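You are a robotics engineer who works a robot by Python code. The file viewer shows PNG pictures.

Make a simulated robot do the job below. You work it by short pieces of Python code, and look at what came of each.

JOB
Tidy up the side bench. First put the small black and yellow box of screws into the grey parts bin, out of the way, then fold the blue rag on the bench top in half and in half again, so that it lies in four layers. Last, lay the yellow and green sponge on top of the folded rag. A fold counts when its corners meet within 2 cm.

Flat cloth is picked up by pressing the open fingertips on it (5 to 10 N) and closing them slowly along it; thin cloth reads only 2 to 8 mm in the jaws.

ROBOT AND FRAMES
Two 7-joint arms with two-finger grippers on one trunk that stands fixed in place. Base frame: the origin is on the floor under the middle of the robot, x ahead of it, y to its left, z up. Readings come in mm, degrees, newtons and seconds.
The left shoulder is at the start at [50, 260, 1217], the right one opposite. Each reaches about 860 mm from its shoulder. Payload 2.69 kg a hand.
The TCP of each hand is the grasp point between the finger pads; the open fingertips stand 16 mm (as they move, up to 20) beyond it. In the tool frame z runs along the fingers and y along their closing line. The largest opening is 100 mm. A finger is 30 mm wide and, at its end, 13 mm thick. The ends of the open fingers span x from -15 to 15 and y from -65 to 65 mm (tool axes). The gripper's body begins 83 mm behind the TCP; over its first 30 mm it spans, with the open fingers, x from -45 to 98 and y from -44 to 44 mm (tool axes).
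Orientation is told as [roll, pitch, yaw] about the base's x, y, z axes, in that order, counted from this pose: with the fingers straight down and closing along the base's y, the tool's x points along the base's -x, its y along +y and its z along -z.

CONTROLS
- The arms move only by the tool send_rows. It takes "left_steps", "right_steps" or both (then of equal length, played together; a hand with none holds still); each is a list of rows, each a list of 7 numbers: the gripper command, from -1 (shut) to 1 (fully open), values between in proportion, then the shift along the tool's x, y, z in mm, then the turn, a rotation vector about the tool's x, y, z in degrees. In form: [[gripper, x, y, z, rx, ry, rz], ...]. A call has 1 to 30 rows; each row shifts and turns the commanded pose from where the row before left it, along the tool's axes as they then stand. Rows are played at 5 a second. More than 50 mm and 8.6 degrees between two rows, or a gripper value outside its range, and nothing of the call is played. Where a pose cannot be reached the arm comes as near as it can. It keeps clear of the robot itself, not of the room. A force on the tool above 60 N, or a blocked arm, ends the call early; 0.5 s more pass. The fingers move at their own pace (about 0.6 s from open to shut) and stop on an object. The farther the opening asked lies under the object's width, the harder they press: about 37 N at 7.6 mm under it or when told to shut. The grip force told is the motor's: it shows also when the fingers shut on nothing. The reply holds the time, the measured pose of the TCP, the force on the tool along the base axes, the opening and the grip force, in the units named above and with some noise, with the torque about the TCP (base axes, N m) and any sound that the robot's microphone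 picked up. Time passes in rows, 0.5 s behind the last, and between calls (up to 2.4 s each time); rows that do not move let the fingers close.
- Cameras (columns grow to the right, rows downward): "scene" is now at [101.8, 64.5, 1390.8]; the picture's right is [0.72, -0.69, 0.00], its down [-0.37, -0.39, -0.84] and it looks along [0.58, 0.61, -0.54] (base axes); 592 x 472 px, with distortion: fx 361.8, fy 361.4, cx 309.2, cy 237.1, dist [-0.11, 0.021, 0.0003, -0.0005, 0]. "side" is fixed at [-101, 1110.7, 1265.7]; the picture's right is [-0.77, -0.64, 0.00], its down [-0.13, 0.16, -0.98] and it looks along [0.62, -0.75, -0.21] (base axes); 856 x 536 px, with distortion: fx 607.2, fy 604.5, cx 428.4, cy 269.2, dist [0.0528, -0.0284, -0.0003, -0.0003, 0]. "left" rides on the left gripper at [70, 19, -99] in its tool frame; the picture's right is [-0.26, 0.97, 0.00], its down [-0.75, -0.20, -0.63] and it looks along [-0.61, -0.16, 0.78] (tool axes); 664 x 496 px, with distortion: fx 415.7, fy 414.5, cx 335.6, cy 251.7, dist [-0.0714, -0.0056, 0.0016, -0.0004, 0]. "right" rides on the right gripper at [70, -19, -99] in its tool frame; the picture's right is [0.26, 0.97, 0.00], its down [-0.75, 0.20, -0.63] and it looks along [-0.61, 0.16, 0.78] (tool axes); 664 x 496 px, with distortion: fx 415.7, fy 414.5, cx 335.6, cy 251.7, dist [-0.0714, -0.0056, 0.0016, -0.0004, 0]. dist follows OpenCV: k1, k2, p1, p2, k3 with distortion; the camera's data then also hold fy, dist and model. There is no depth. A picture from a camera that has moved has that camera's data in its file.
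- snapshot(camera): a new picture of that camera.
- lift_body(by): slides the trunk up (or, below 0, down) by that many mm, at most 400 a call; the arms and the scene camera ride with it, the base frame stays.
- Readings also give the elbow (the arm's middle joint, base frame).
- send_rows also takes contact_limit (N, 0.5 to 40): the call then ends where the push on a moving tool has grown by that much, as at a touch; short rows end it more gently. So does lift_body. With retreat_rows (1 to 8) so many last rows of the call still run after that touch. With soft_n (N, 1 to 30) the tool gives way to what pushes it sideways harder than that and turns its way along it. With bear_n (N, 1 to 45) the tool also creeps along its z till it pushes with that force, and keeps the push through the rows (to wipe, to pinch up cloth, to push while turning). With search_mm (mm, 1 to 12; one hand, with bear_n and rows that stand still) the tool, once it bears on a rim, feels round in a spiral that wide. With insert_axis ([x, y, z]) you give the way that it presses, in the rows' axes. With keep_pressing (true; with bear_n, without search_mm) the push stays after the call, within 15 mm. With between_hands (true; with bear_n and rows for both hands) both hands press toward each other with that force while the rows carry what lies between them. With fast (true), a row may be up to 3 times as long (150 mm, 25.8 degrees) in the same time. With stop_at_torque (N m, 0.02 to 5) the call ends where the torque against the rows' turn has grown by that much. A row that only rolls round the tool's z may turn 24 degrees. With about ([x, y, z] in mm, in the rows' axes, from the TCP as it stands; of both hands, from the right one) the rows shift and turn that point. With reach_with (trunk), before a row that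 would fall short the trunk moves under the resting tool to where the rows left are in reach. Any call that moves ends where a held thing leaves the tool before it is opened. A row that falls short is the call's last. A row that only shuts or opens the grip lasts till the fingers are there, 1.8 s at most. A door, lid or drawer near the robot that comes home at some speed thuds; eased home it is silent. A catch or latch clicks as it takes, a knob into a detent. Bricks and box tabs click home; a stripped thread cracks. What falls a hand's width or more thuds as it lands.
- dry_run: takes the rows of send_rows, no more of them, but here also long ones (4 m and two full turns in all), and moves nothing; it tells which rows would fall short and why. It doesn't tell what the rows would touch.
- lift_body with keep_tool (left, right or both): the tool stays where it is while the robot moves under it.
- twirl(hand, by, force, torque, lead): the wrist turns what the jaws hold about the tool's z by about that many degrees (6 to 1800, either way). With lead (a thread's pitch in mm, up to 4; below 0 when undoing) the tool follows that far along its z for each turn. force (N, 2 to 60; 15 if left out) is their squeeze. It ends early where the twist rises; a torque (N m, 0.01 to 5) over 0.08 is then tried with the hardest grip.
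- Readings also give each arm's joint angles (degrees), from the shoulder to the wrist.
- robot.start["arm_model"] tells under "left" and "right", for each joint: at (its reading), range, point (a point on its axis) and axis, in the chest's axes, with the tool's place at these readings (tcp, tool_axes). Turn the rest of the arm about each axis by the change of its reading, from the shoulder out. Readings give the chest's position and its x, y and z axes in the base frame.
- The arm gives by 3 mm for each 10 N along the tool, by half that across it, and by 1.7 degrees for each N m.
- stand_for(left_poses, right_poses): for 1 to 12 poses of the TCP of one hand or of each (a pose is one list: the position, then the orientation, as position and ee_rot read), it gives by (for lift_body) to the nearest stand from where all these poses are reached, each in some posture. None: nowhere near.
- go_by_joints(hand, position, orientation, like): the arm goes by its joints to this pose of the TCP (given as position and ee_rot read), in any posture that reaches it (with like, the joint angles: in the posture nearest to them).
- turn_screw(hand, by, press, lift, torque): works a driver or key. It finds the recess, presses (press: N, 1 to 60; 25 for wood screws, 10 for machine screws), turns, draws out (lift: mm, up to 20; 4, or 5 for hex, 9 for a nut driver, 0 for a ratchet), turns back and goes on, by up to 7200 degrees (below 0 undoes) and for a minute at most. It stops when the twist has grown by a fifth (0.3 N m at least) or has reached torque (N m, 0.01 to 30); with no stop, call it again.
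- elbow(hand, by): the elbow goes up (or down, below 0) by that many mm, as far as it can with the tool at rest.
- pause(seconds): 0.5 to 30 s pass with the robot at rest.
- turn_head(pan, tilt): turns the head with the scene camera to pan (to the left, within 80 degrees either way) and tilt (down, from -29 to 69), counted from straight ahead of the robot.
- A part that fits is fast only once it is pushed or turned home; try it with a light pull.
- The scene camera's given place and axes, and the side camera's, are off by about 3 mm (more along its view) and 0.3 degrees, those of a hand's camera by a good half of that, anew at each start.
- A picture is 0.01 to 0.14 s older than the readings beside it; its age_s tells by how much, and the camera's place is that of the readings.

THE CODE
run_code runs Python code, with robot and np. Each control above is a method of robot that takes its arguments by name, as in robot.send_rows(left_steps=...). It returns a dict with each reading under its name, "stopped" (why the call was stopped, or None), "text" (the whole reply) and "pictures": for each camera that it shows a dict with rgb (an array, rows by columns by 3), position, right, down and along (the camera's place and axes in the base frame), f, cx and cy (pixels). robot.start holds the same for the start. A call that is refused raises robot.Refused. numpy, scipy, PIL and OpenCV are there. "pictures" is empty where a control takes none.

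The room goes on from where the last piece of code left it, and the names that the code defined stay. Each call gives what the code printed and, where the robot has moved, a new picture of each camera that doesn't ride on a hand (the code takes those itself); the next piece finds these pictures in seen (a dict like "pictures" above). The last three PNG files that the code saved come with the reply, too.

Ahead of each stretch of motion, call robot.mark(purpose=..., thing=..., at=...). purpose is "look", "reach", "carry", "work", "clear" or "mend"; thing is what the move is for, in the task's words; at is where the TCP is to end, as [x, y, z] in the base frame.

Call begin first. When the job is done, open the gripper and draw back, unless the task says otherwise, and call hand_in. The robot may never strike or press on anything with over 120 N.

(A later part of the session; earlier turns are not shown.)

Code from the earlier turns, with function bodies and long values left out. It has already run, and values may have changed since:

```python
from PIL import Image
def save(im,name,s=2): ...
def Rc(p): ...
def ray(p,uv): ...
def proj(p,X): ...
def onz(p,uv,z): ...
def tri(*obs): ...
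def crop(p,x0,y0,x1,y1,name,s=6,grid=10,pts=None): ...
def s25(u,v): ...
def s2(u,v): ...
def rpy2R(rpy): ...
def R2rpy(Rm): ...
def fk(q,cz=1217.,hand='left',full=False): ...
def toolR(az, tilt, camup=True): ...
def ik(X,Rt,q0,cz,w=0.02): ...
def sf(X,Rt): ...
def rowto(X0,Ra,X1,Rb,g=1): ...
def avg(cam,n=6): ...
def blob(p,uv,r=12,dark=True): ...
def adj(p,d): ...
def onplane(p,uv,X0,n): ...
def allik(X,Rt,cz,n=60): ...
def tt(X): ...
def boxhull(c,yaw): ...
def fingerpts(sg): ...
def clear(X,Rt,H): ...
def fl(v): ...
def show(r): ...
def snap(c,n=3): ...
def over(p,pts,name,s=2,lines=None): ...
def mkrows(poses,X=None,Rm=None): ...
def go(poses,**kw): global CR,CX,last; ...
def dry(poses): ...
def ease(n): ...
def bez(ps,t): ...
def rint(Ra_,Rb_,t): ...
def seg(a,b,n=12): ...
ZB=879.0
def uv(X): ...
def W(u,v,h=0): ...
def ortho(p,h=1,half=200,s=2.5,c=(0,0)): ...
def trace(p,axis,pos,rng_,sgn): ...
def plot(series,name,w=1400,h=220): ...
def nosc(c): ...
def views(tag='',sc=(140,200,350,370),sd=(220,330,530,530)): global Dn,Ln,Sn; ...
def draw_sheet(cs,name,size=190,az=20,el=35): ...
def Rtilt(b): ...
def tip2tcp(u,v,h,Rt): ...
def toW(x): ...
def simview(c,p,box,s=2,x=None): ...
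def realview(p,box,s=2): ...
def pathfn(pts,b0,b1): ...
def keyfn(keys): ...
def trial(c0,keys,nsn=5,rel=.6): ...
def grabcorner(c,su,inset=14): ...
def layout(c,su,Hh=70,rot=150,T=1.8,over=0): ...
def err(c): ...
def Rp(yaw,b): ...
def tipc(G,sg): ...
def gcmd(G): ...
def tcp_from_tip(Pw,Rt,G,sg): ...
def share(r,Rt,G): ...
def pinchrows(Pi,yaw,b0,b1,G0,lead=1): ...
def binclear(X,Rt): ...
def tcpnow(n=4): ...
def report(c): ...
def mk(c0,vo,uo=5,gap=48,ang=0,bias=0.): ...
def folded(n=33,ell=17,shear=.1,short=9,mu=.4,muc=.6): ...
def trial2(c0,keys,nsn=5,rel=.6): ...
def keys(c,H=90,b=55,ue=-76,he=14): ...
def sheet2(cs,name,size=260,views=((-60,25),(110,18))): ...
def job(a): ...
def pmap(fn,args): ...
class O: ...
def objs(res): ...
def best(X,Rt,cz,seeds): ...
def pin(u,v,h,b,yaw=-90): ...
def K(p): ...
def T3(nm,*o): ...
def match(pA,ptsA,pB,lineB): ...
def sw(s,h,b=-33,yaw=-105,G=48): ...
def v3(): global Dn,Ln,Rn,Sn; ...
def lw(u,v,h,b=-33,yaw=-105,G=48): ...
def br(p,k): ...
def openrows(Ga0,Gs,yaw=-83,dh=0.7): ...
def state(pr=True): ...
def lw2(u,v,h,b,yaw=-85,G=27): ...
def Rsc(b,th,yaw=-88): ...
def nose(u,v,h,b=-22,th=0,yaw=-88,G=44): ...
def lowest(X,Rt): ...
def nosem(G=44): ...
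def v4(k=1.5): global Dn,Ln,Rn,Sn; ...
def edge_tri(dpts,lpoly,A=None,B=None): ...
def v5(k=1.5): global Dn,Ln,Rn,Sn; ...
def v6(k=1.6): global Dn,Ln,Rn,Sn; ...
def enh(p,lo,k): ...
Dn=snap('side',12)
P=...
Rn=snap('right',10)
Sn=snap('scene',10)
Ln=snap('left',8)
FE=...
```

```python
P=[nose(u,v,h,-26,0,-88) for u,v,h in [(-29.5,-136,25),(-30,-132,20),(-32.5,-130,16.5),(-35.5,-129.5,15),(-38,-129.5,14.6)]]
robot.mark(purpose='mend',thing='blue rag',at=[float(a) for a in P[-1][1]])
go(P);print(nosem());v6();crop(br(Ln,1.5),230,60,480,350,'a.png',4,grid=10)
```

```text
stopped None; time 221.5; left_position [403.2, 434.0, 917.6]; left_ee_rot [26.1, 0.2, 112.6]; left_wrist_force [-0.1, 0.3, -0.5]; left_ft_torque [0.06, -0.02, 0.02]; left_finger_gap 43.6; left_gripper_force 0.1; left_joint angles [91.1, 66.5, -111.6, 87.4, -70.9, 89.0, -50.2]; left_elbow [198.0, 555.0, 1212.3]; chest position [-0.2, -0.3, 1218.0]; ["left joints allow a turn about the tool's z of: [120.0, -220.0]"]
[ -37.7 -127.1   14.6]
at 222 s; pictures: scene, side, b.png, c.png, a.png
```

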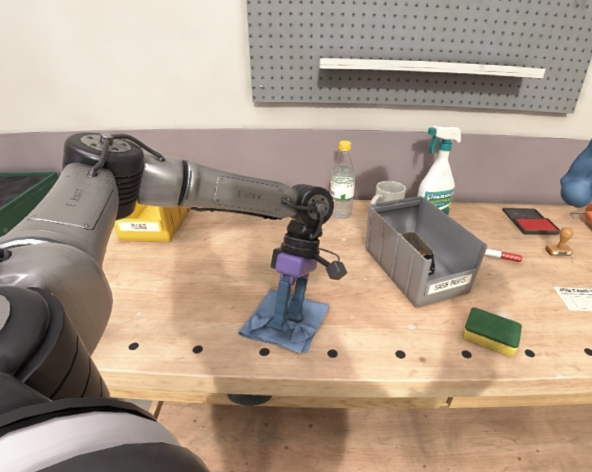

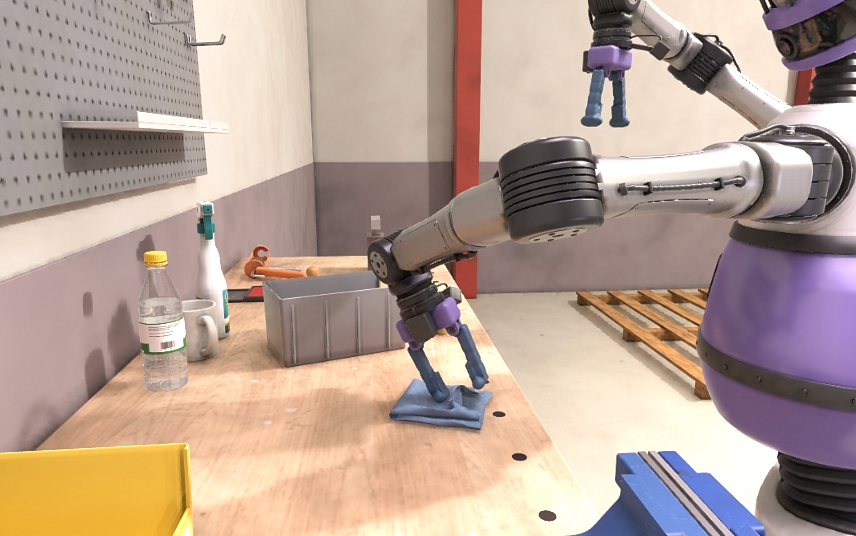

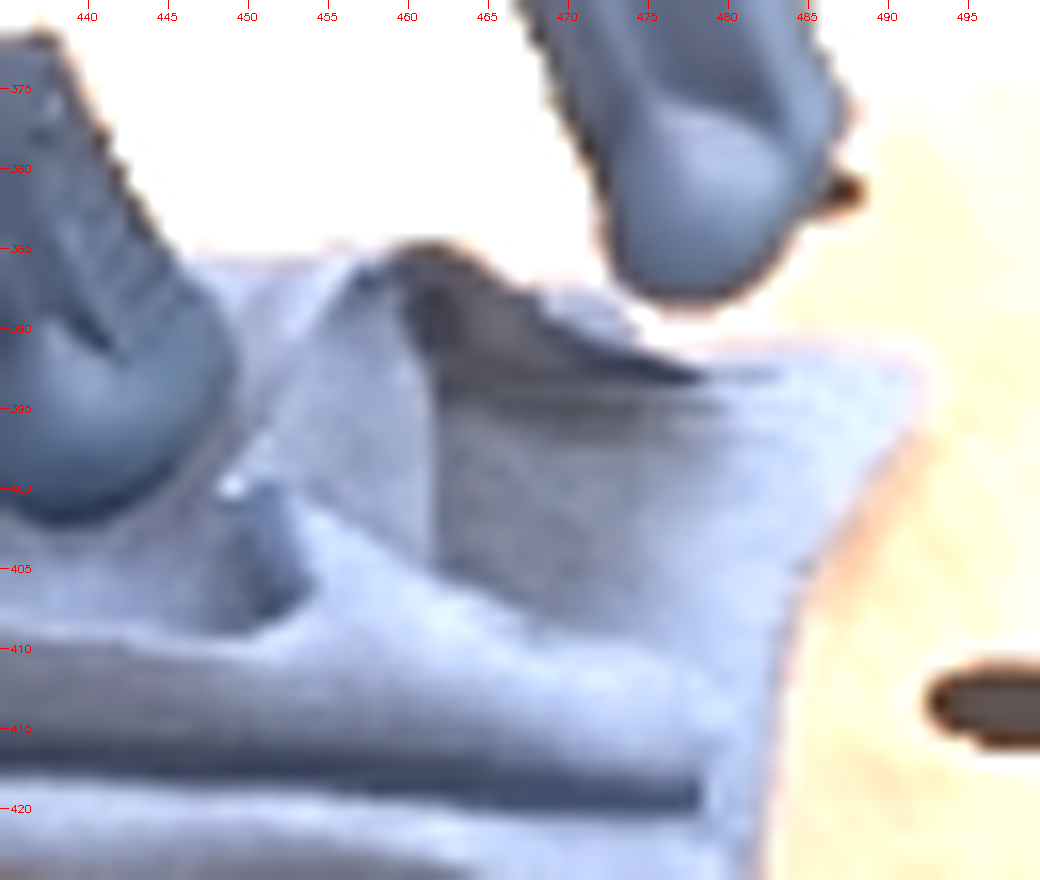

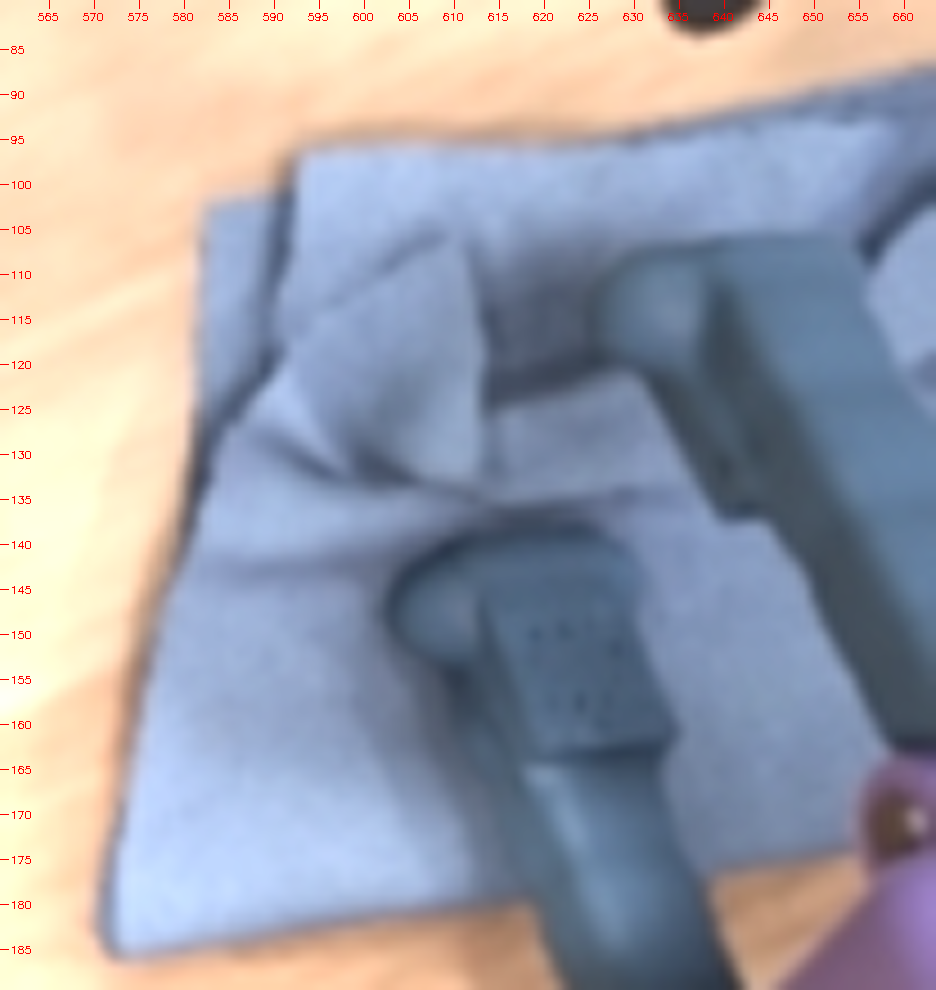

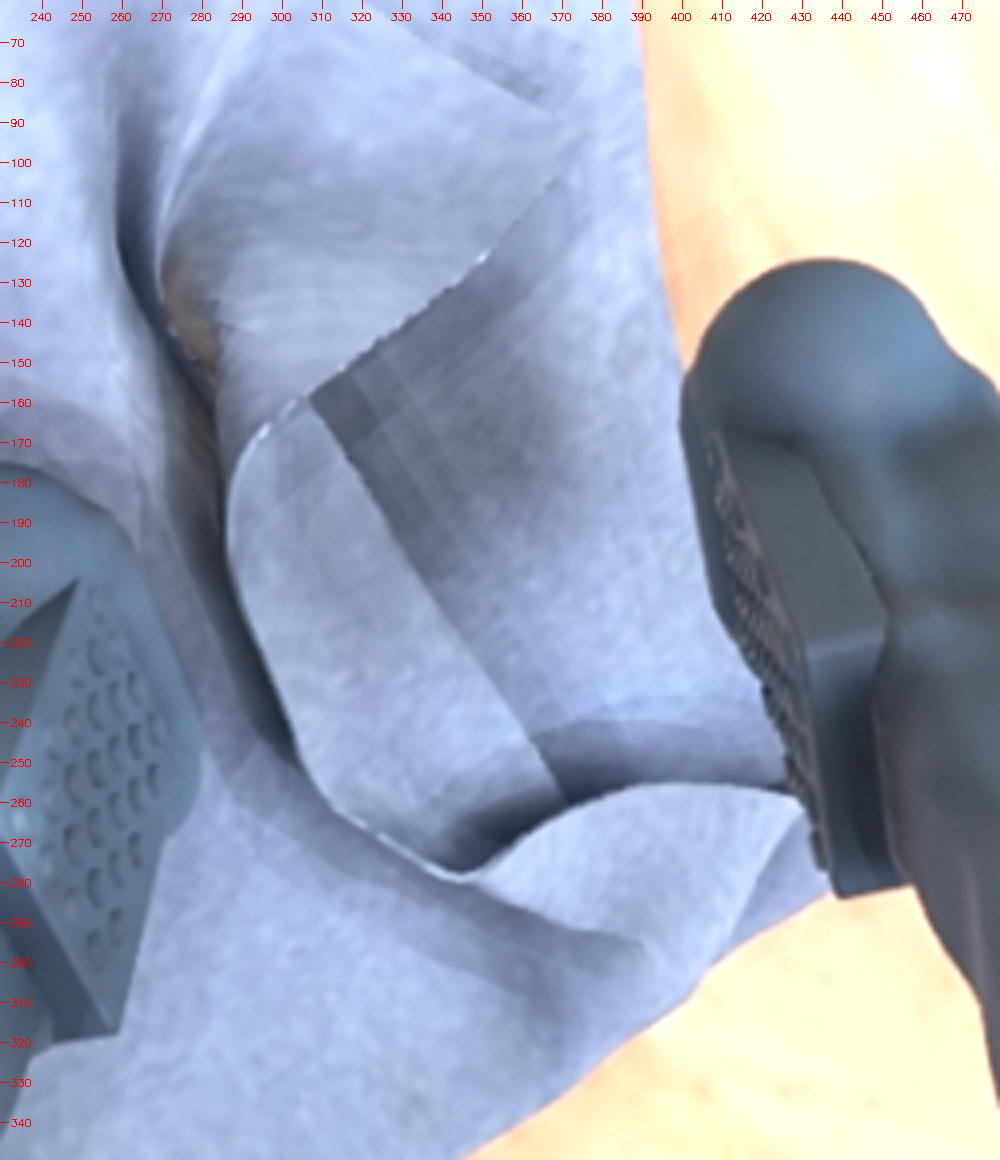

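```python
P=[nose(u,v,h,-26,0,-88) for u,v,h in [(-41,-129.5,14.2),(-44,-129.5,14.3),(-47,-129.5,15.2),(-50,-129.5,16.6),(-53.5,-129.5,18.2),(-57,-129.5,19.6),(-61,-129.5,20.6)]]
robot.mark(purpose='mend',thing='blue rag',at=[float(a) for a in P[-1][1]])
go(P);print(nosem());v6();crop(br(Ln,1.5),200,60,450,350,'a.png',4,grid=10)
```

```text
stopped None; time 223.3; left_position [380.4, 425.5, 922.2]; left_ee_rot [26.0, 0.2, 112.6]; left_wrist_force [-0.2, 0.3, 1.0]; left_ft_torque [-0.01, 0.02, -0.01]; left_finger_gap 43.6; left_gripper_force 0.0; left_joint angles [91.8, 70.1, -111.4, 93.9, -72.1, 88.8, -47.0]; left_elbow [181.6, 562.2, 1214.4]; chest position [-0.2, -0.3, 1218.0]; ["left joints allow a turn about the tool's z of: [120.0, -220.0]"]
[ -62.  -127.1   19.3]
at 223 s; pictures: scene, side, b.png, c.png, a.png
```

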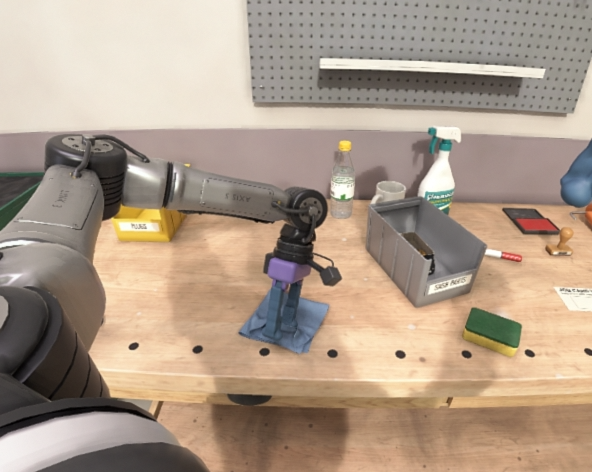

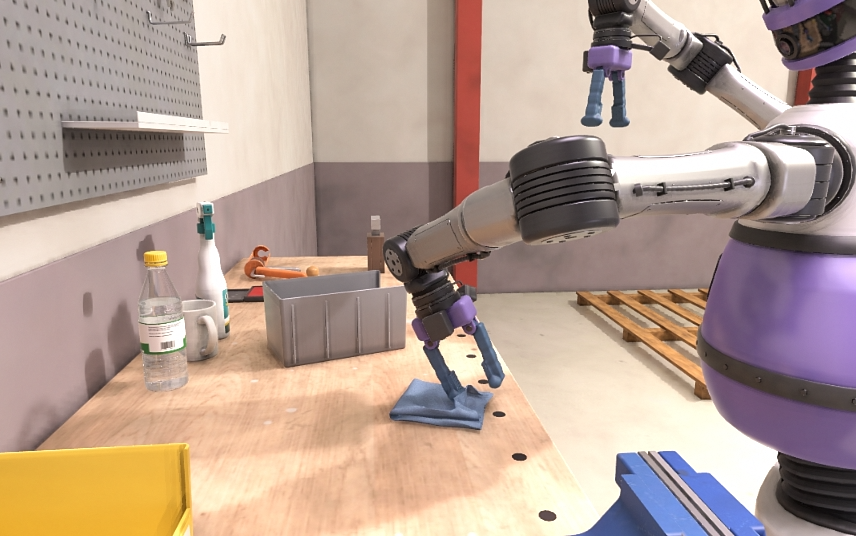

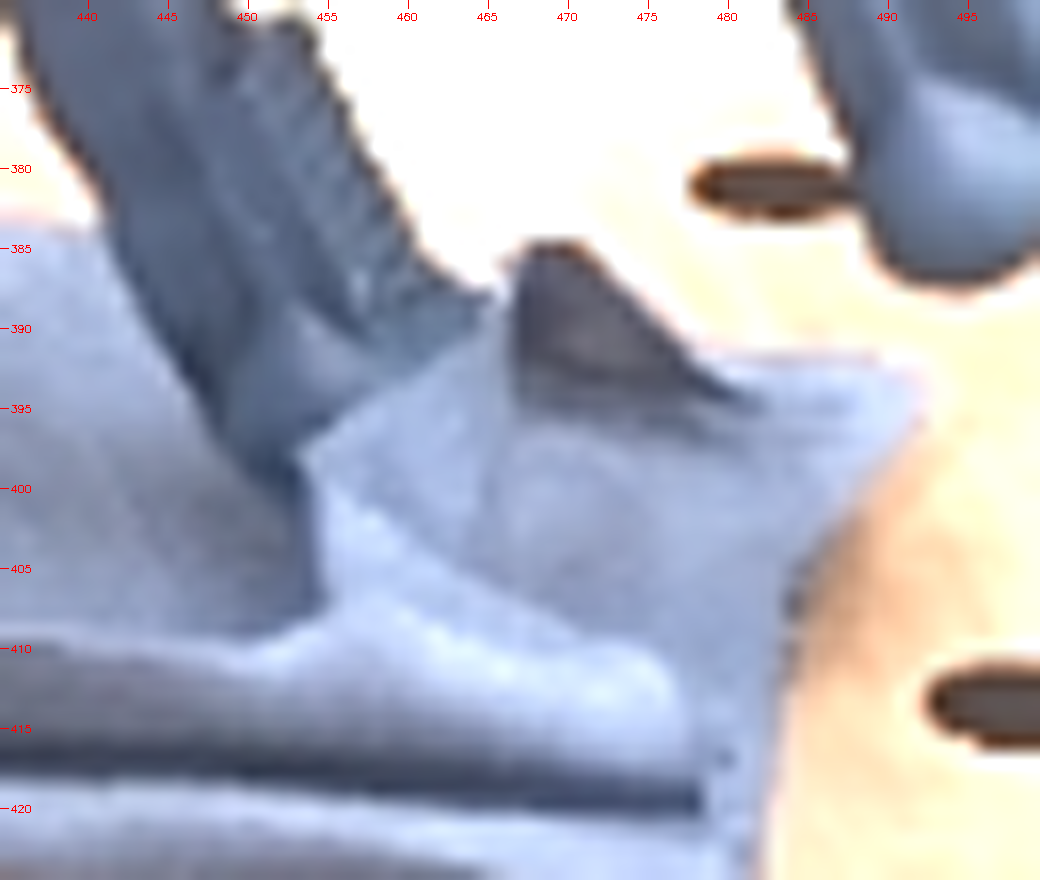

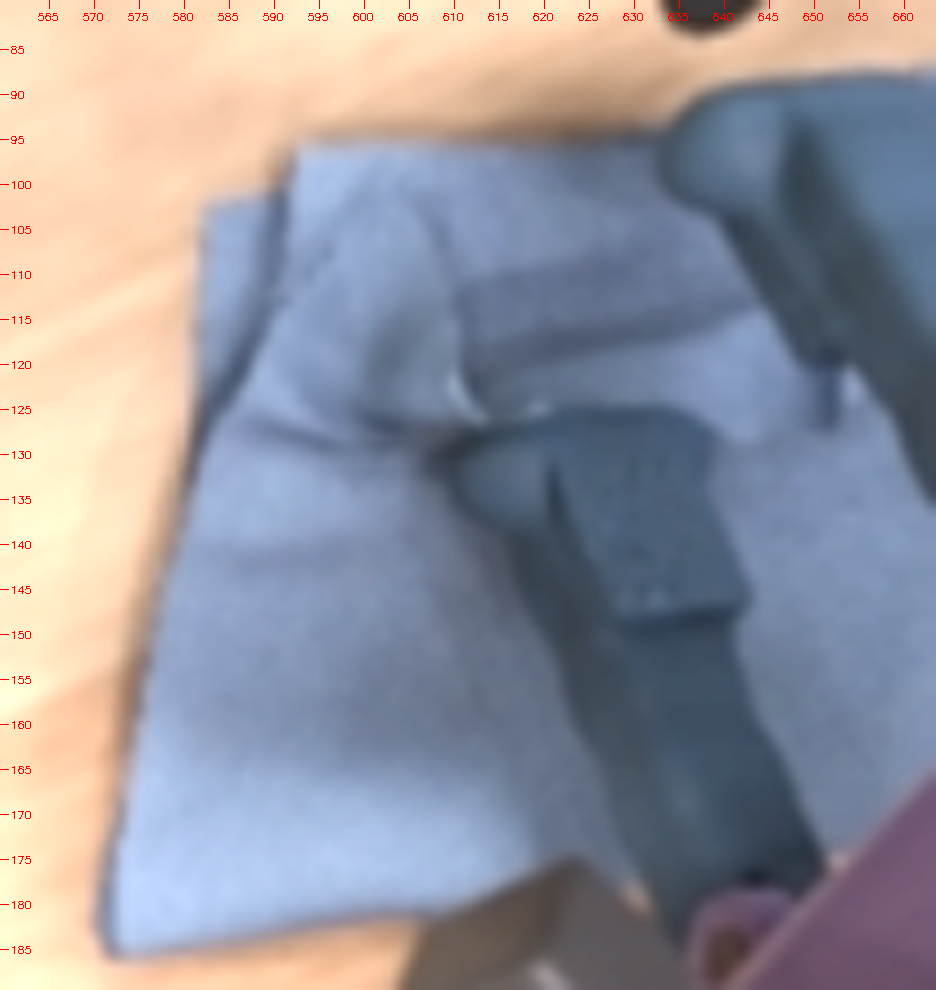

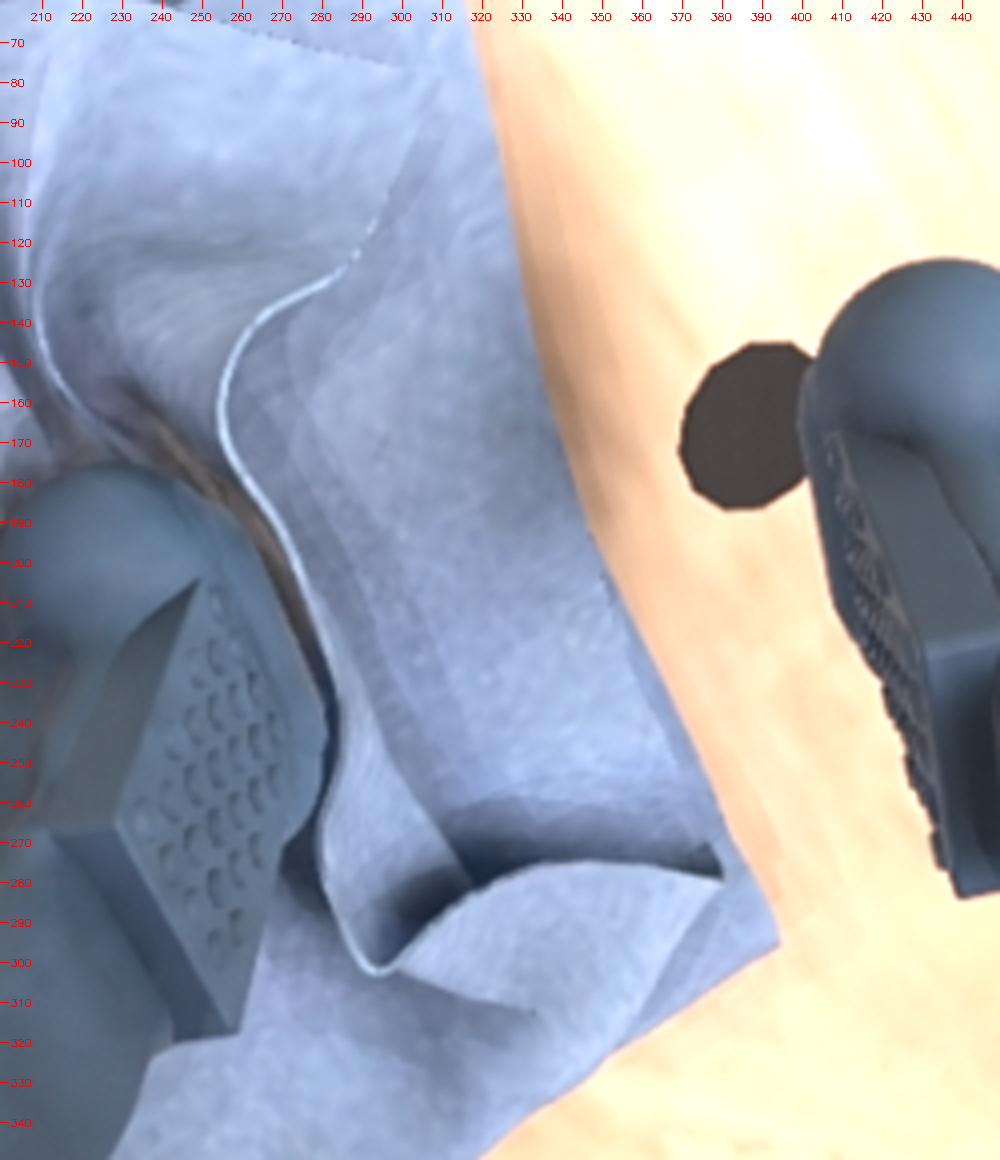

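```python
P=[nose(u,v,h,-26,0,-88) for u,v,h in [(-64.5,-129,20.8),(-68.5,-128.3,20.6),(-72.5,-127.6,20.2),(-76.5,-127,19.6),(-80.5,-126.6,19),(-84,-126.5,18.4)]]
robot.mark(purpose='mend',thing='blue rag',at=[float(a) for a in P[-1][1]])
go(P);print(nosem());v6();crop(br(Ln,1.5),140,20,420,350,'a.png',3,grid=10)
```

```text
stopped None; time 224.9; left_position [360.1, 418.3, 921.1]; left_ee_rot [26.0, 0.2, 112.7]; left_wrist_force [0.6, 0.5, -0.5]; left_ft_torque [-0.01, -0.03, -0.01]; left_finger_gap 43.6; left_gripper_force 0.1; left_joint angles [91.6, 73.3, -111.3, 99.4, -73.4, 88.1, -44.6]; left_elbow [164.3, 574.2, 1212.4]; chest position [-0.2, -0.3, 1218.0]; ["left joints allow a turn about the tool's z of: [120.0, -220.0]"]
[ -83.5 -126.7   18.2]
at 225 s; pictures: scene, side, b.png, c.png, a.png
```

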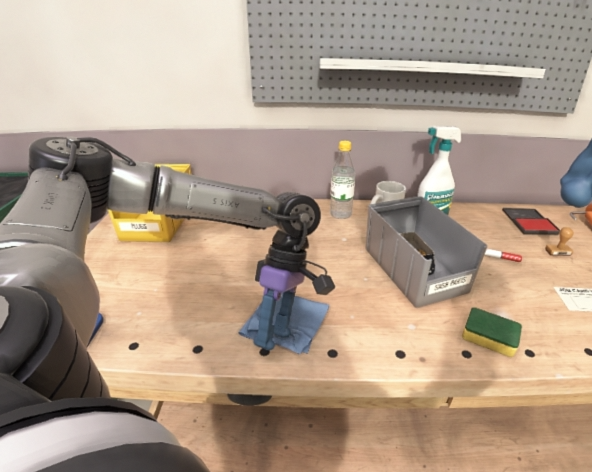

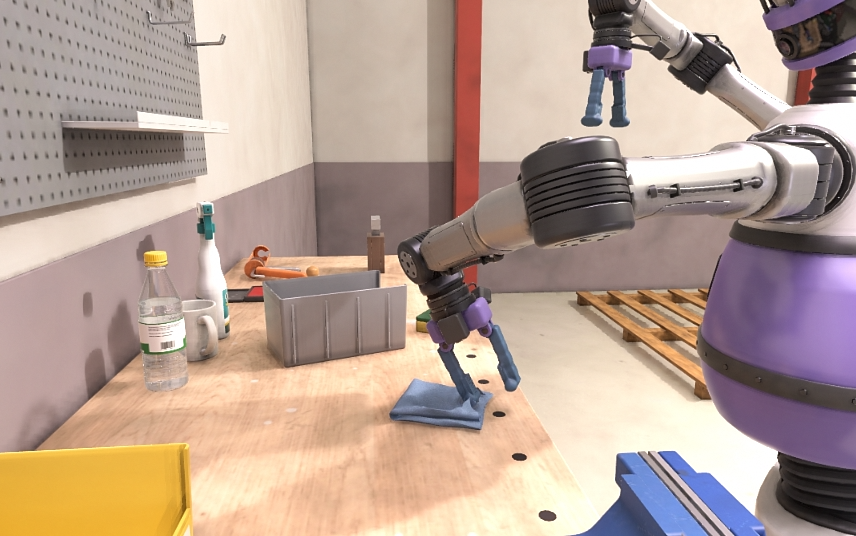

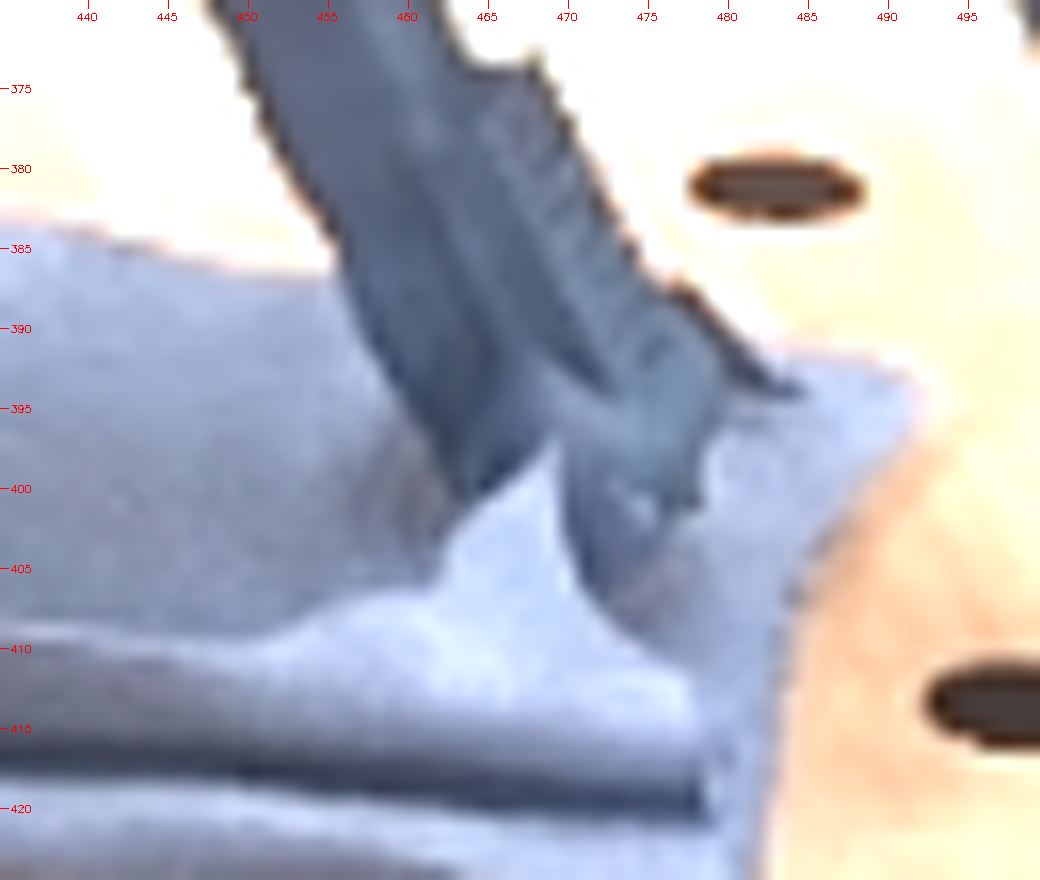

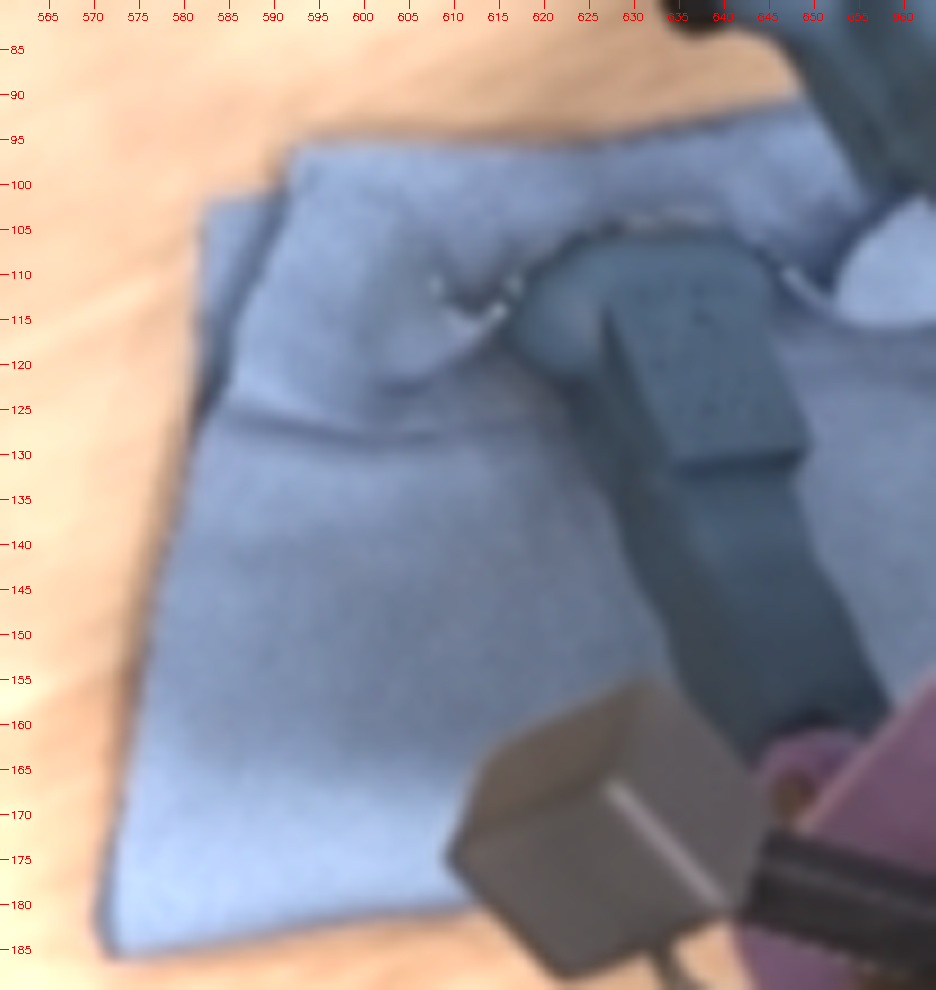

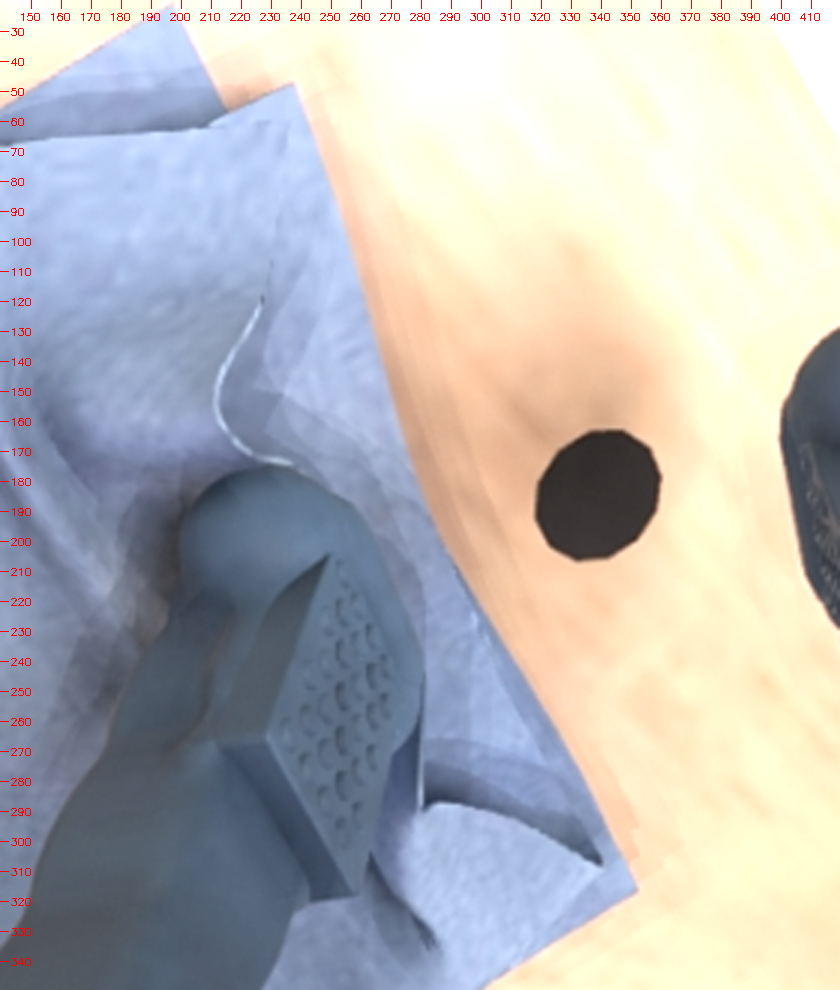

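```python
print(np.round(uv(onz(Ln,(234,59),ZB+5)),1),np.round(uv(onz(Ln,(238,47),ZB+3.5)),1),np.round(uv(onz(Ln,(197.5,21),ZB+0.6)),1))
P=[nose(u,v,h,-26,0,-88) for u,v,h in [(-87,-126.5,17.6),(-90,-126.7,16.6),(-93,-127.2,15.6),(-95.5,-128,14.8),(-97,-129,14.3)]]
robot.mark(purpose='mend',thing='blue rag',at=[float(a) for a in P[-1][1]])
go(P);print(nosem());v6();crop(br(Ln,1.5),100,20,400,370,'a.png',3,grid=10)
```

```text
[-100. -182.    5.] [-102.6 -184.5    3.5] [ -94.4 -194.4    0.6]
stopped None; time 226.3; left_position [348.4, 410.9, 916.9]; left_ee_rot [26.2, 0.2, 112.7]; left_wrist_force [0.1, -0.1, 0.6]; left_ft_torque [-0.01, 0.05, 0.0]; left_finger_gap 43.6; left_gripper_force 0.0; left_joint angles [91.0, 74.2, -111.4, 102.1, -74.0, 87.1, -43.0]; left_elbow [159.0, 573.2, 1212.0]; chest position [-0.2, -0.3, 1218.0]; ["left joints allow a turn about the tool's z of: [130.0, -210.0]"]
[ -97.1 -129.5   13.9]
at 226 s; pictures: scene, side, b.png, c.png, a.png
```

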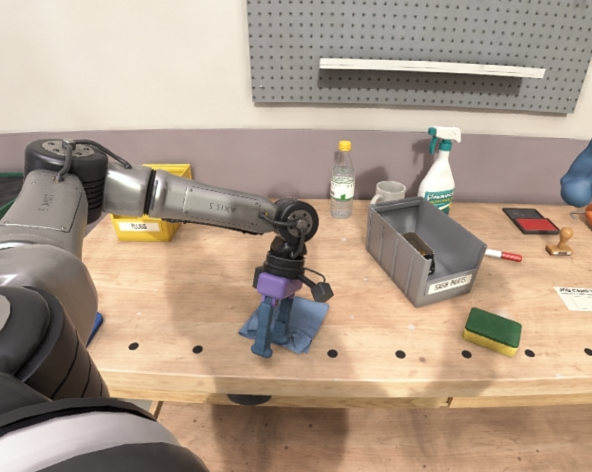

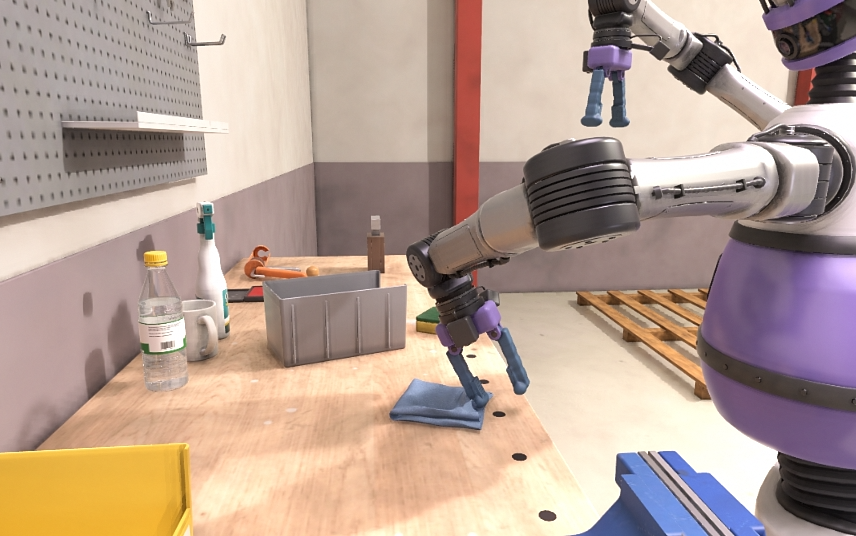

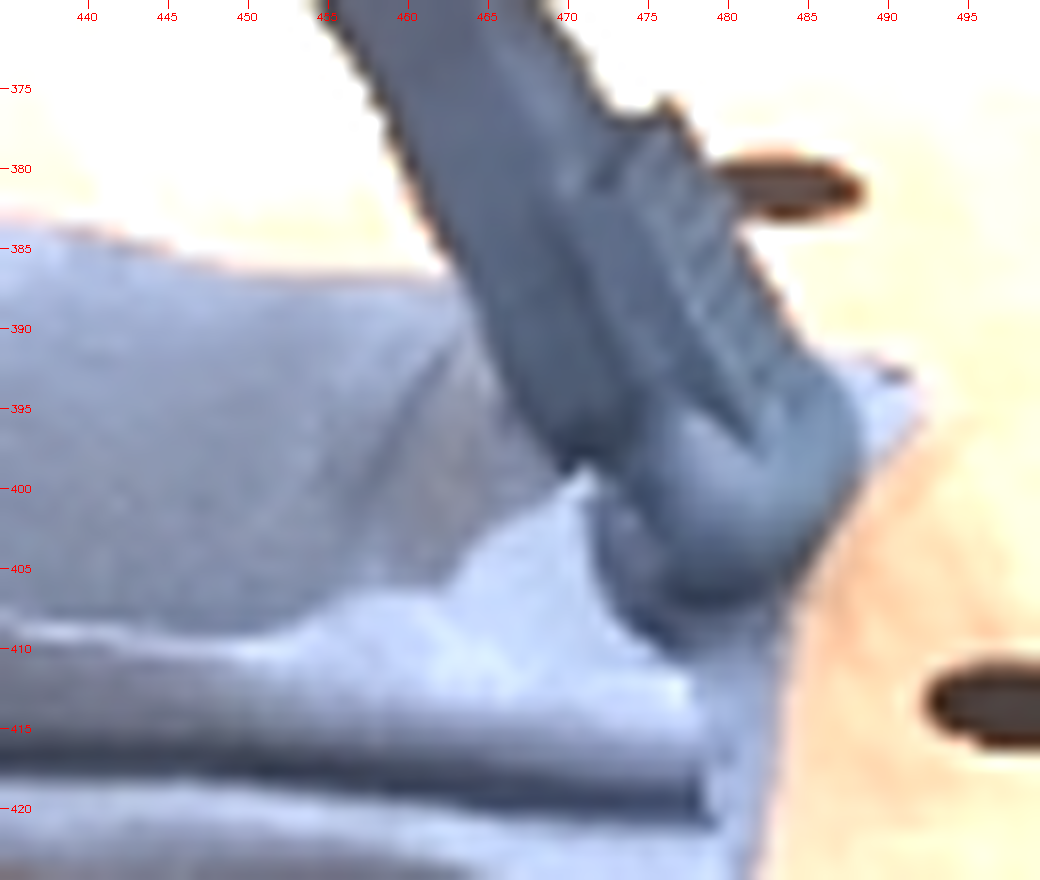

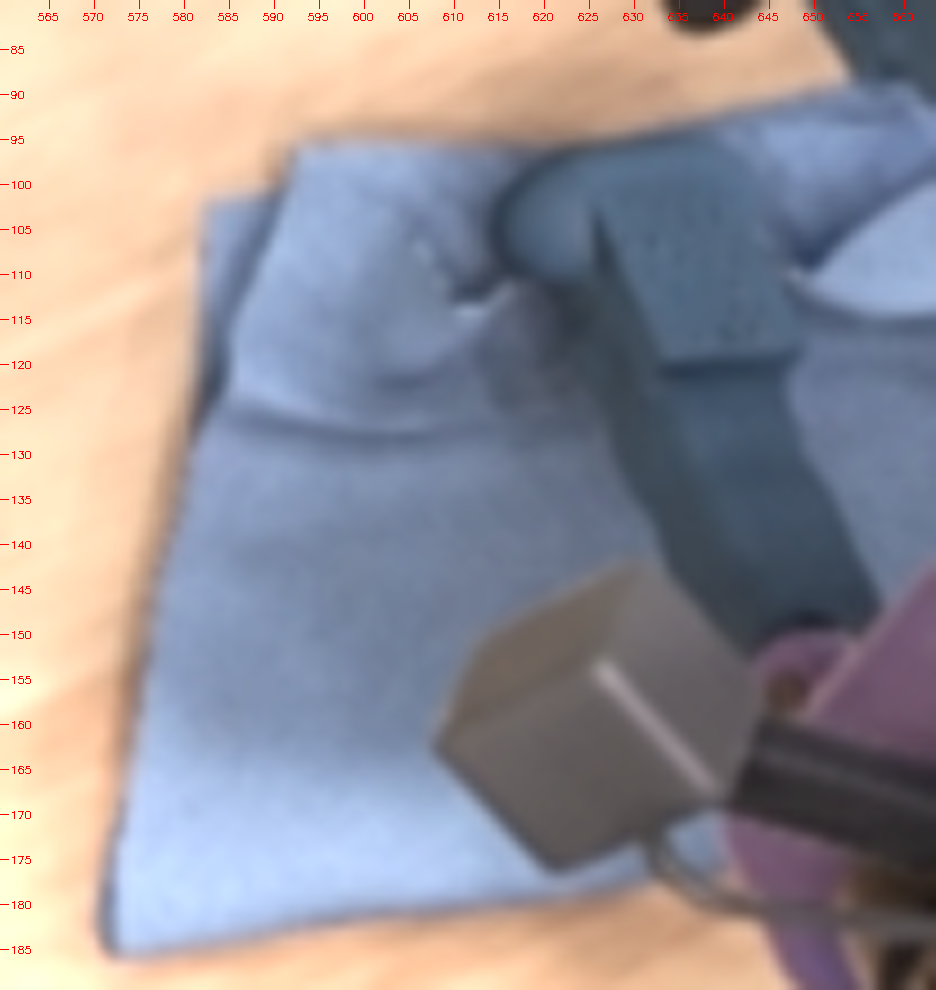

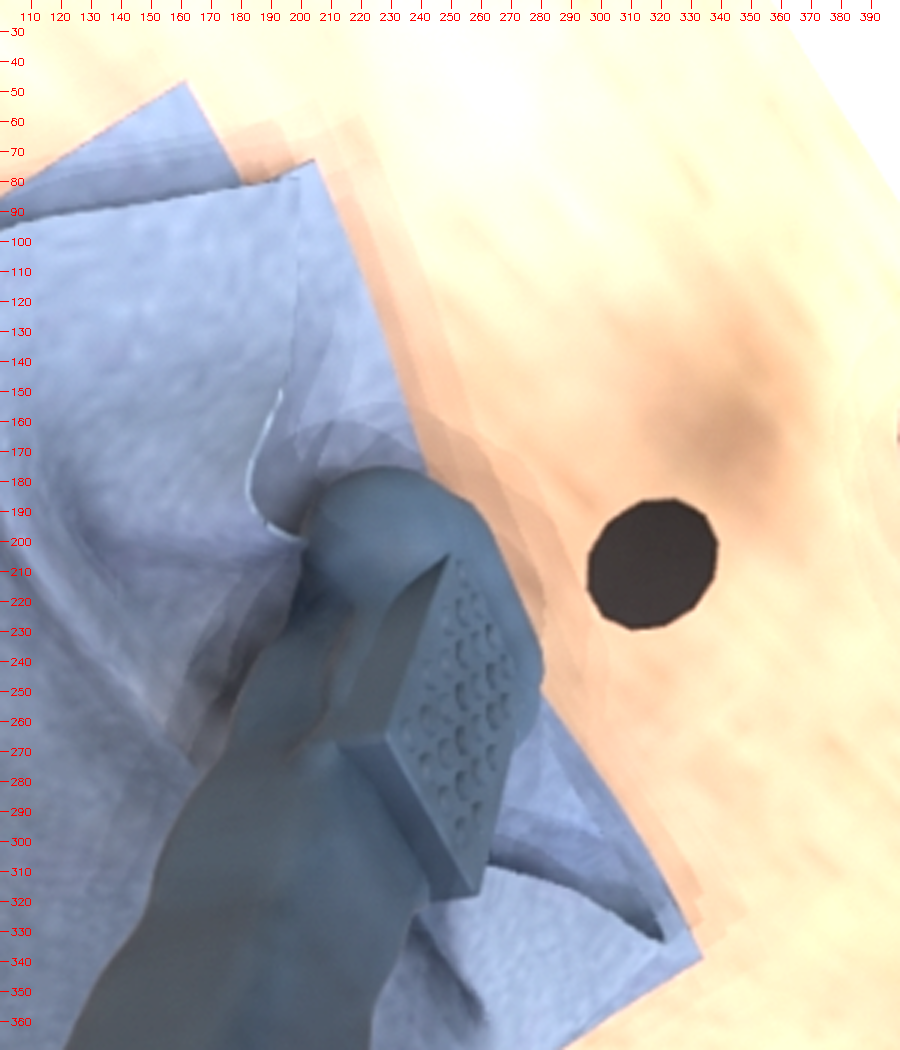

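```python
P=[nose(u,v,h,-26,0,-88) for u,v,h in [(-97.3,-129.3,17),(-97.5,-130,23),(-96.5,-133,31),(-93,-138,39),(-88,-143,44)]]
robot.mark(purpose='clear',thing='blue rag',at=[float(a) for a in P[-1][1]])
go(P);print(nosem());v3()
```

```text
stopped None; time 227.8; left_position [360.8, 400.7, 946.6]; left_ee_rot [26.2, 0.1, 112.7]; left_wrist_force [-0.7, 0.4, -0.5]; left_ft_torque [0.01, 0.01, -0.01]; left_finger_gap 43.6; left_gripper_force 0.1; left_joint angles [93.3, 72.7, -108.9, 101.9, -72.0, 91.0, -40.7]; left_elbow [165.5, 569.5, 1218.6]; chest position [-0.2, -0.2, 1218.0]; ["left joints allow a turn about the tool's z of: [130.0, -210.0]"]
[ -89.1 -143.3   43.6]
at 228 s; pictures: scene, side, a.png, b.png, c.png
```

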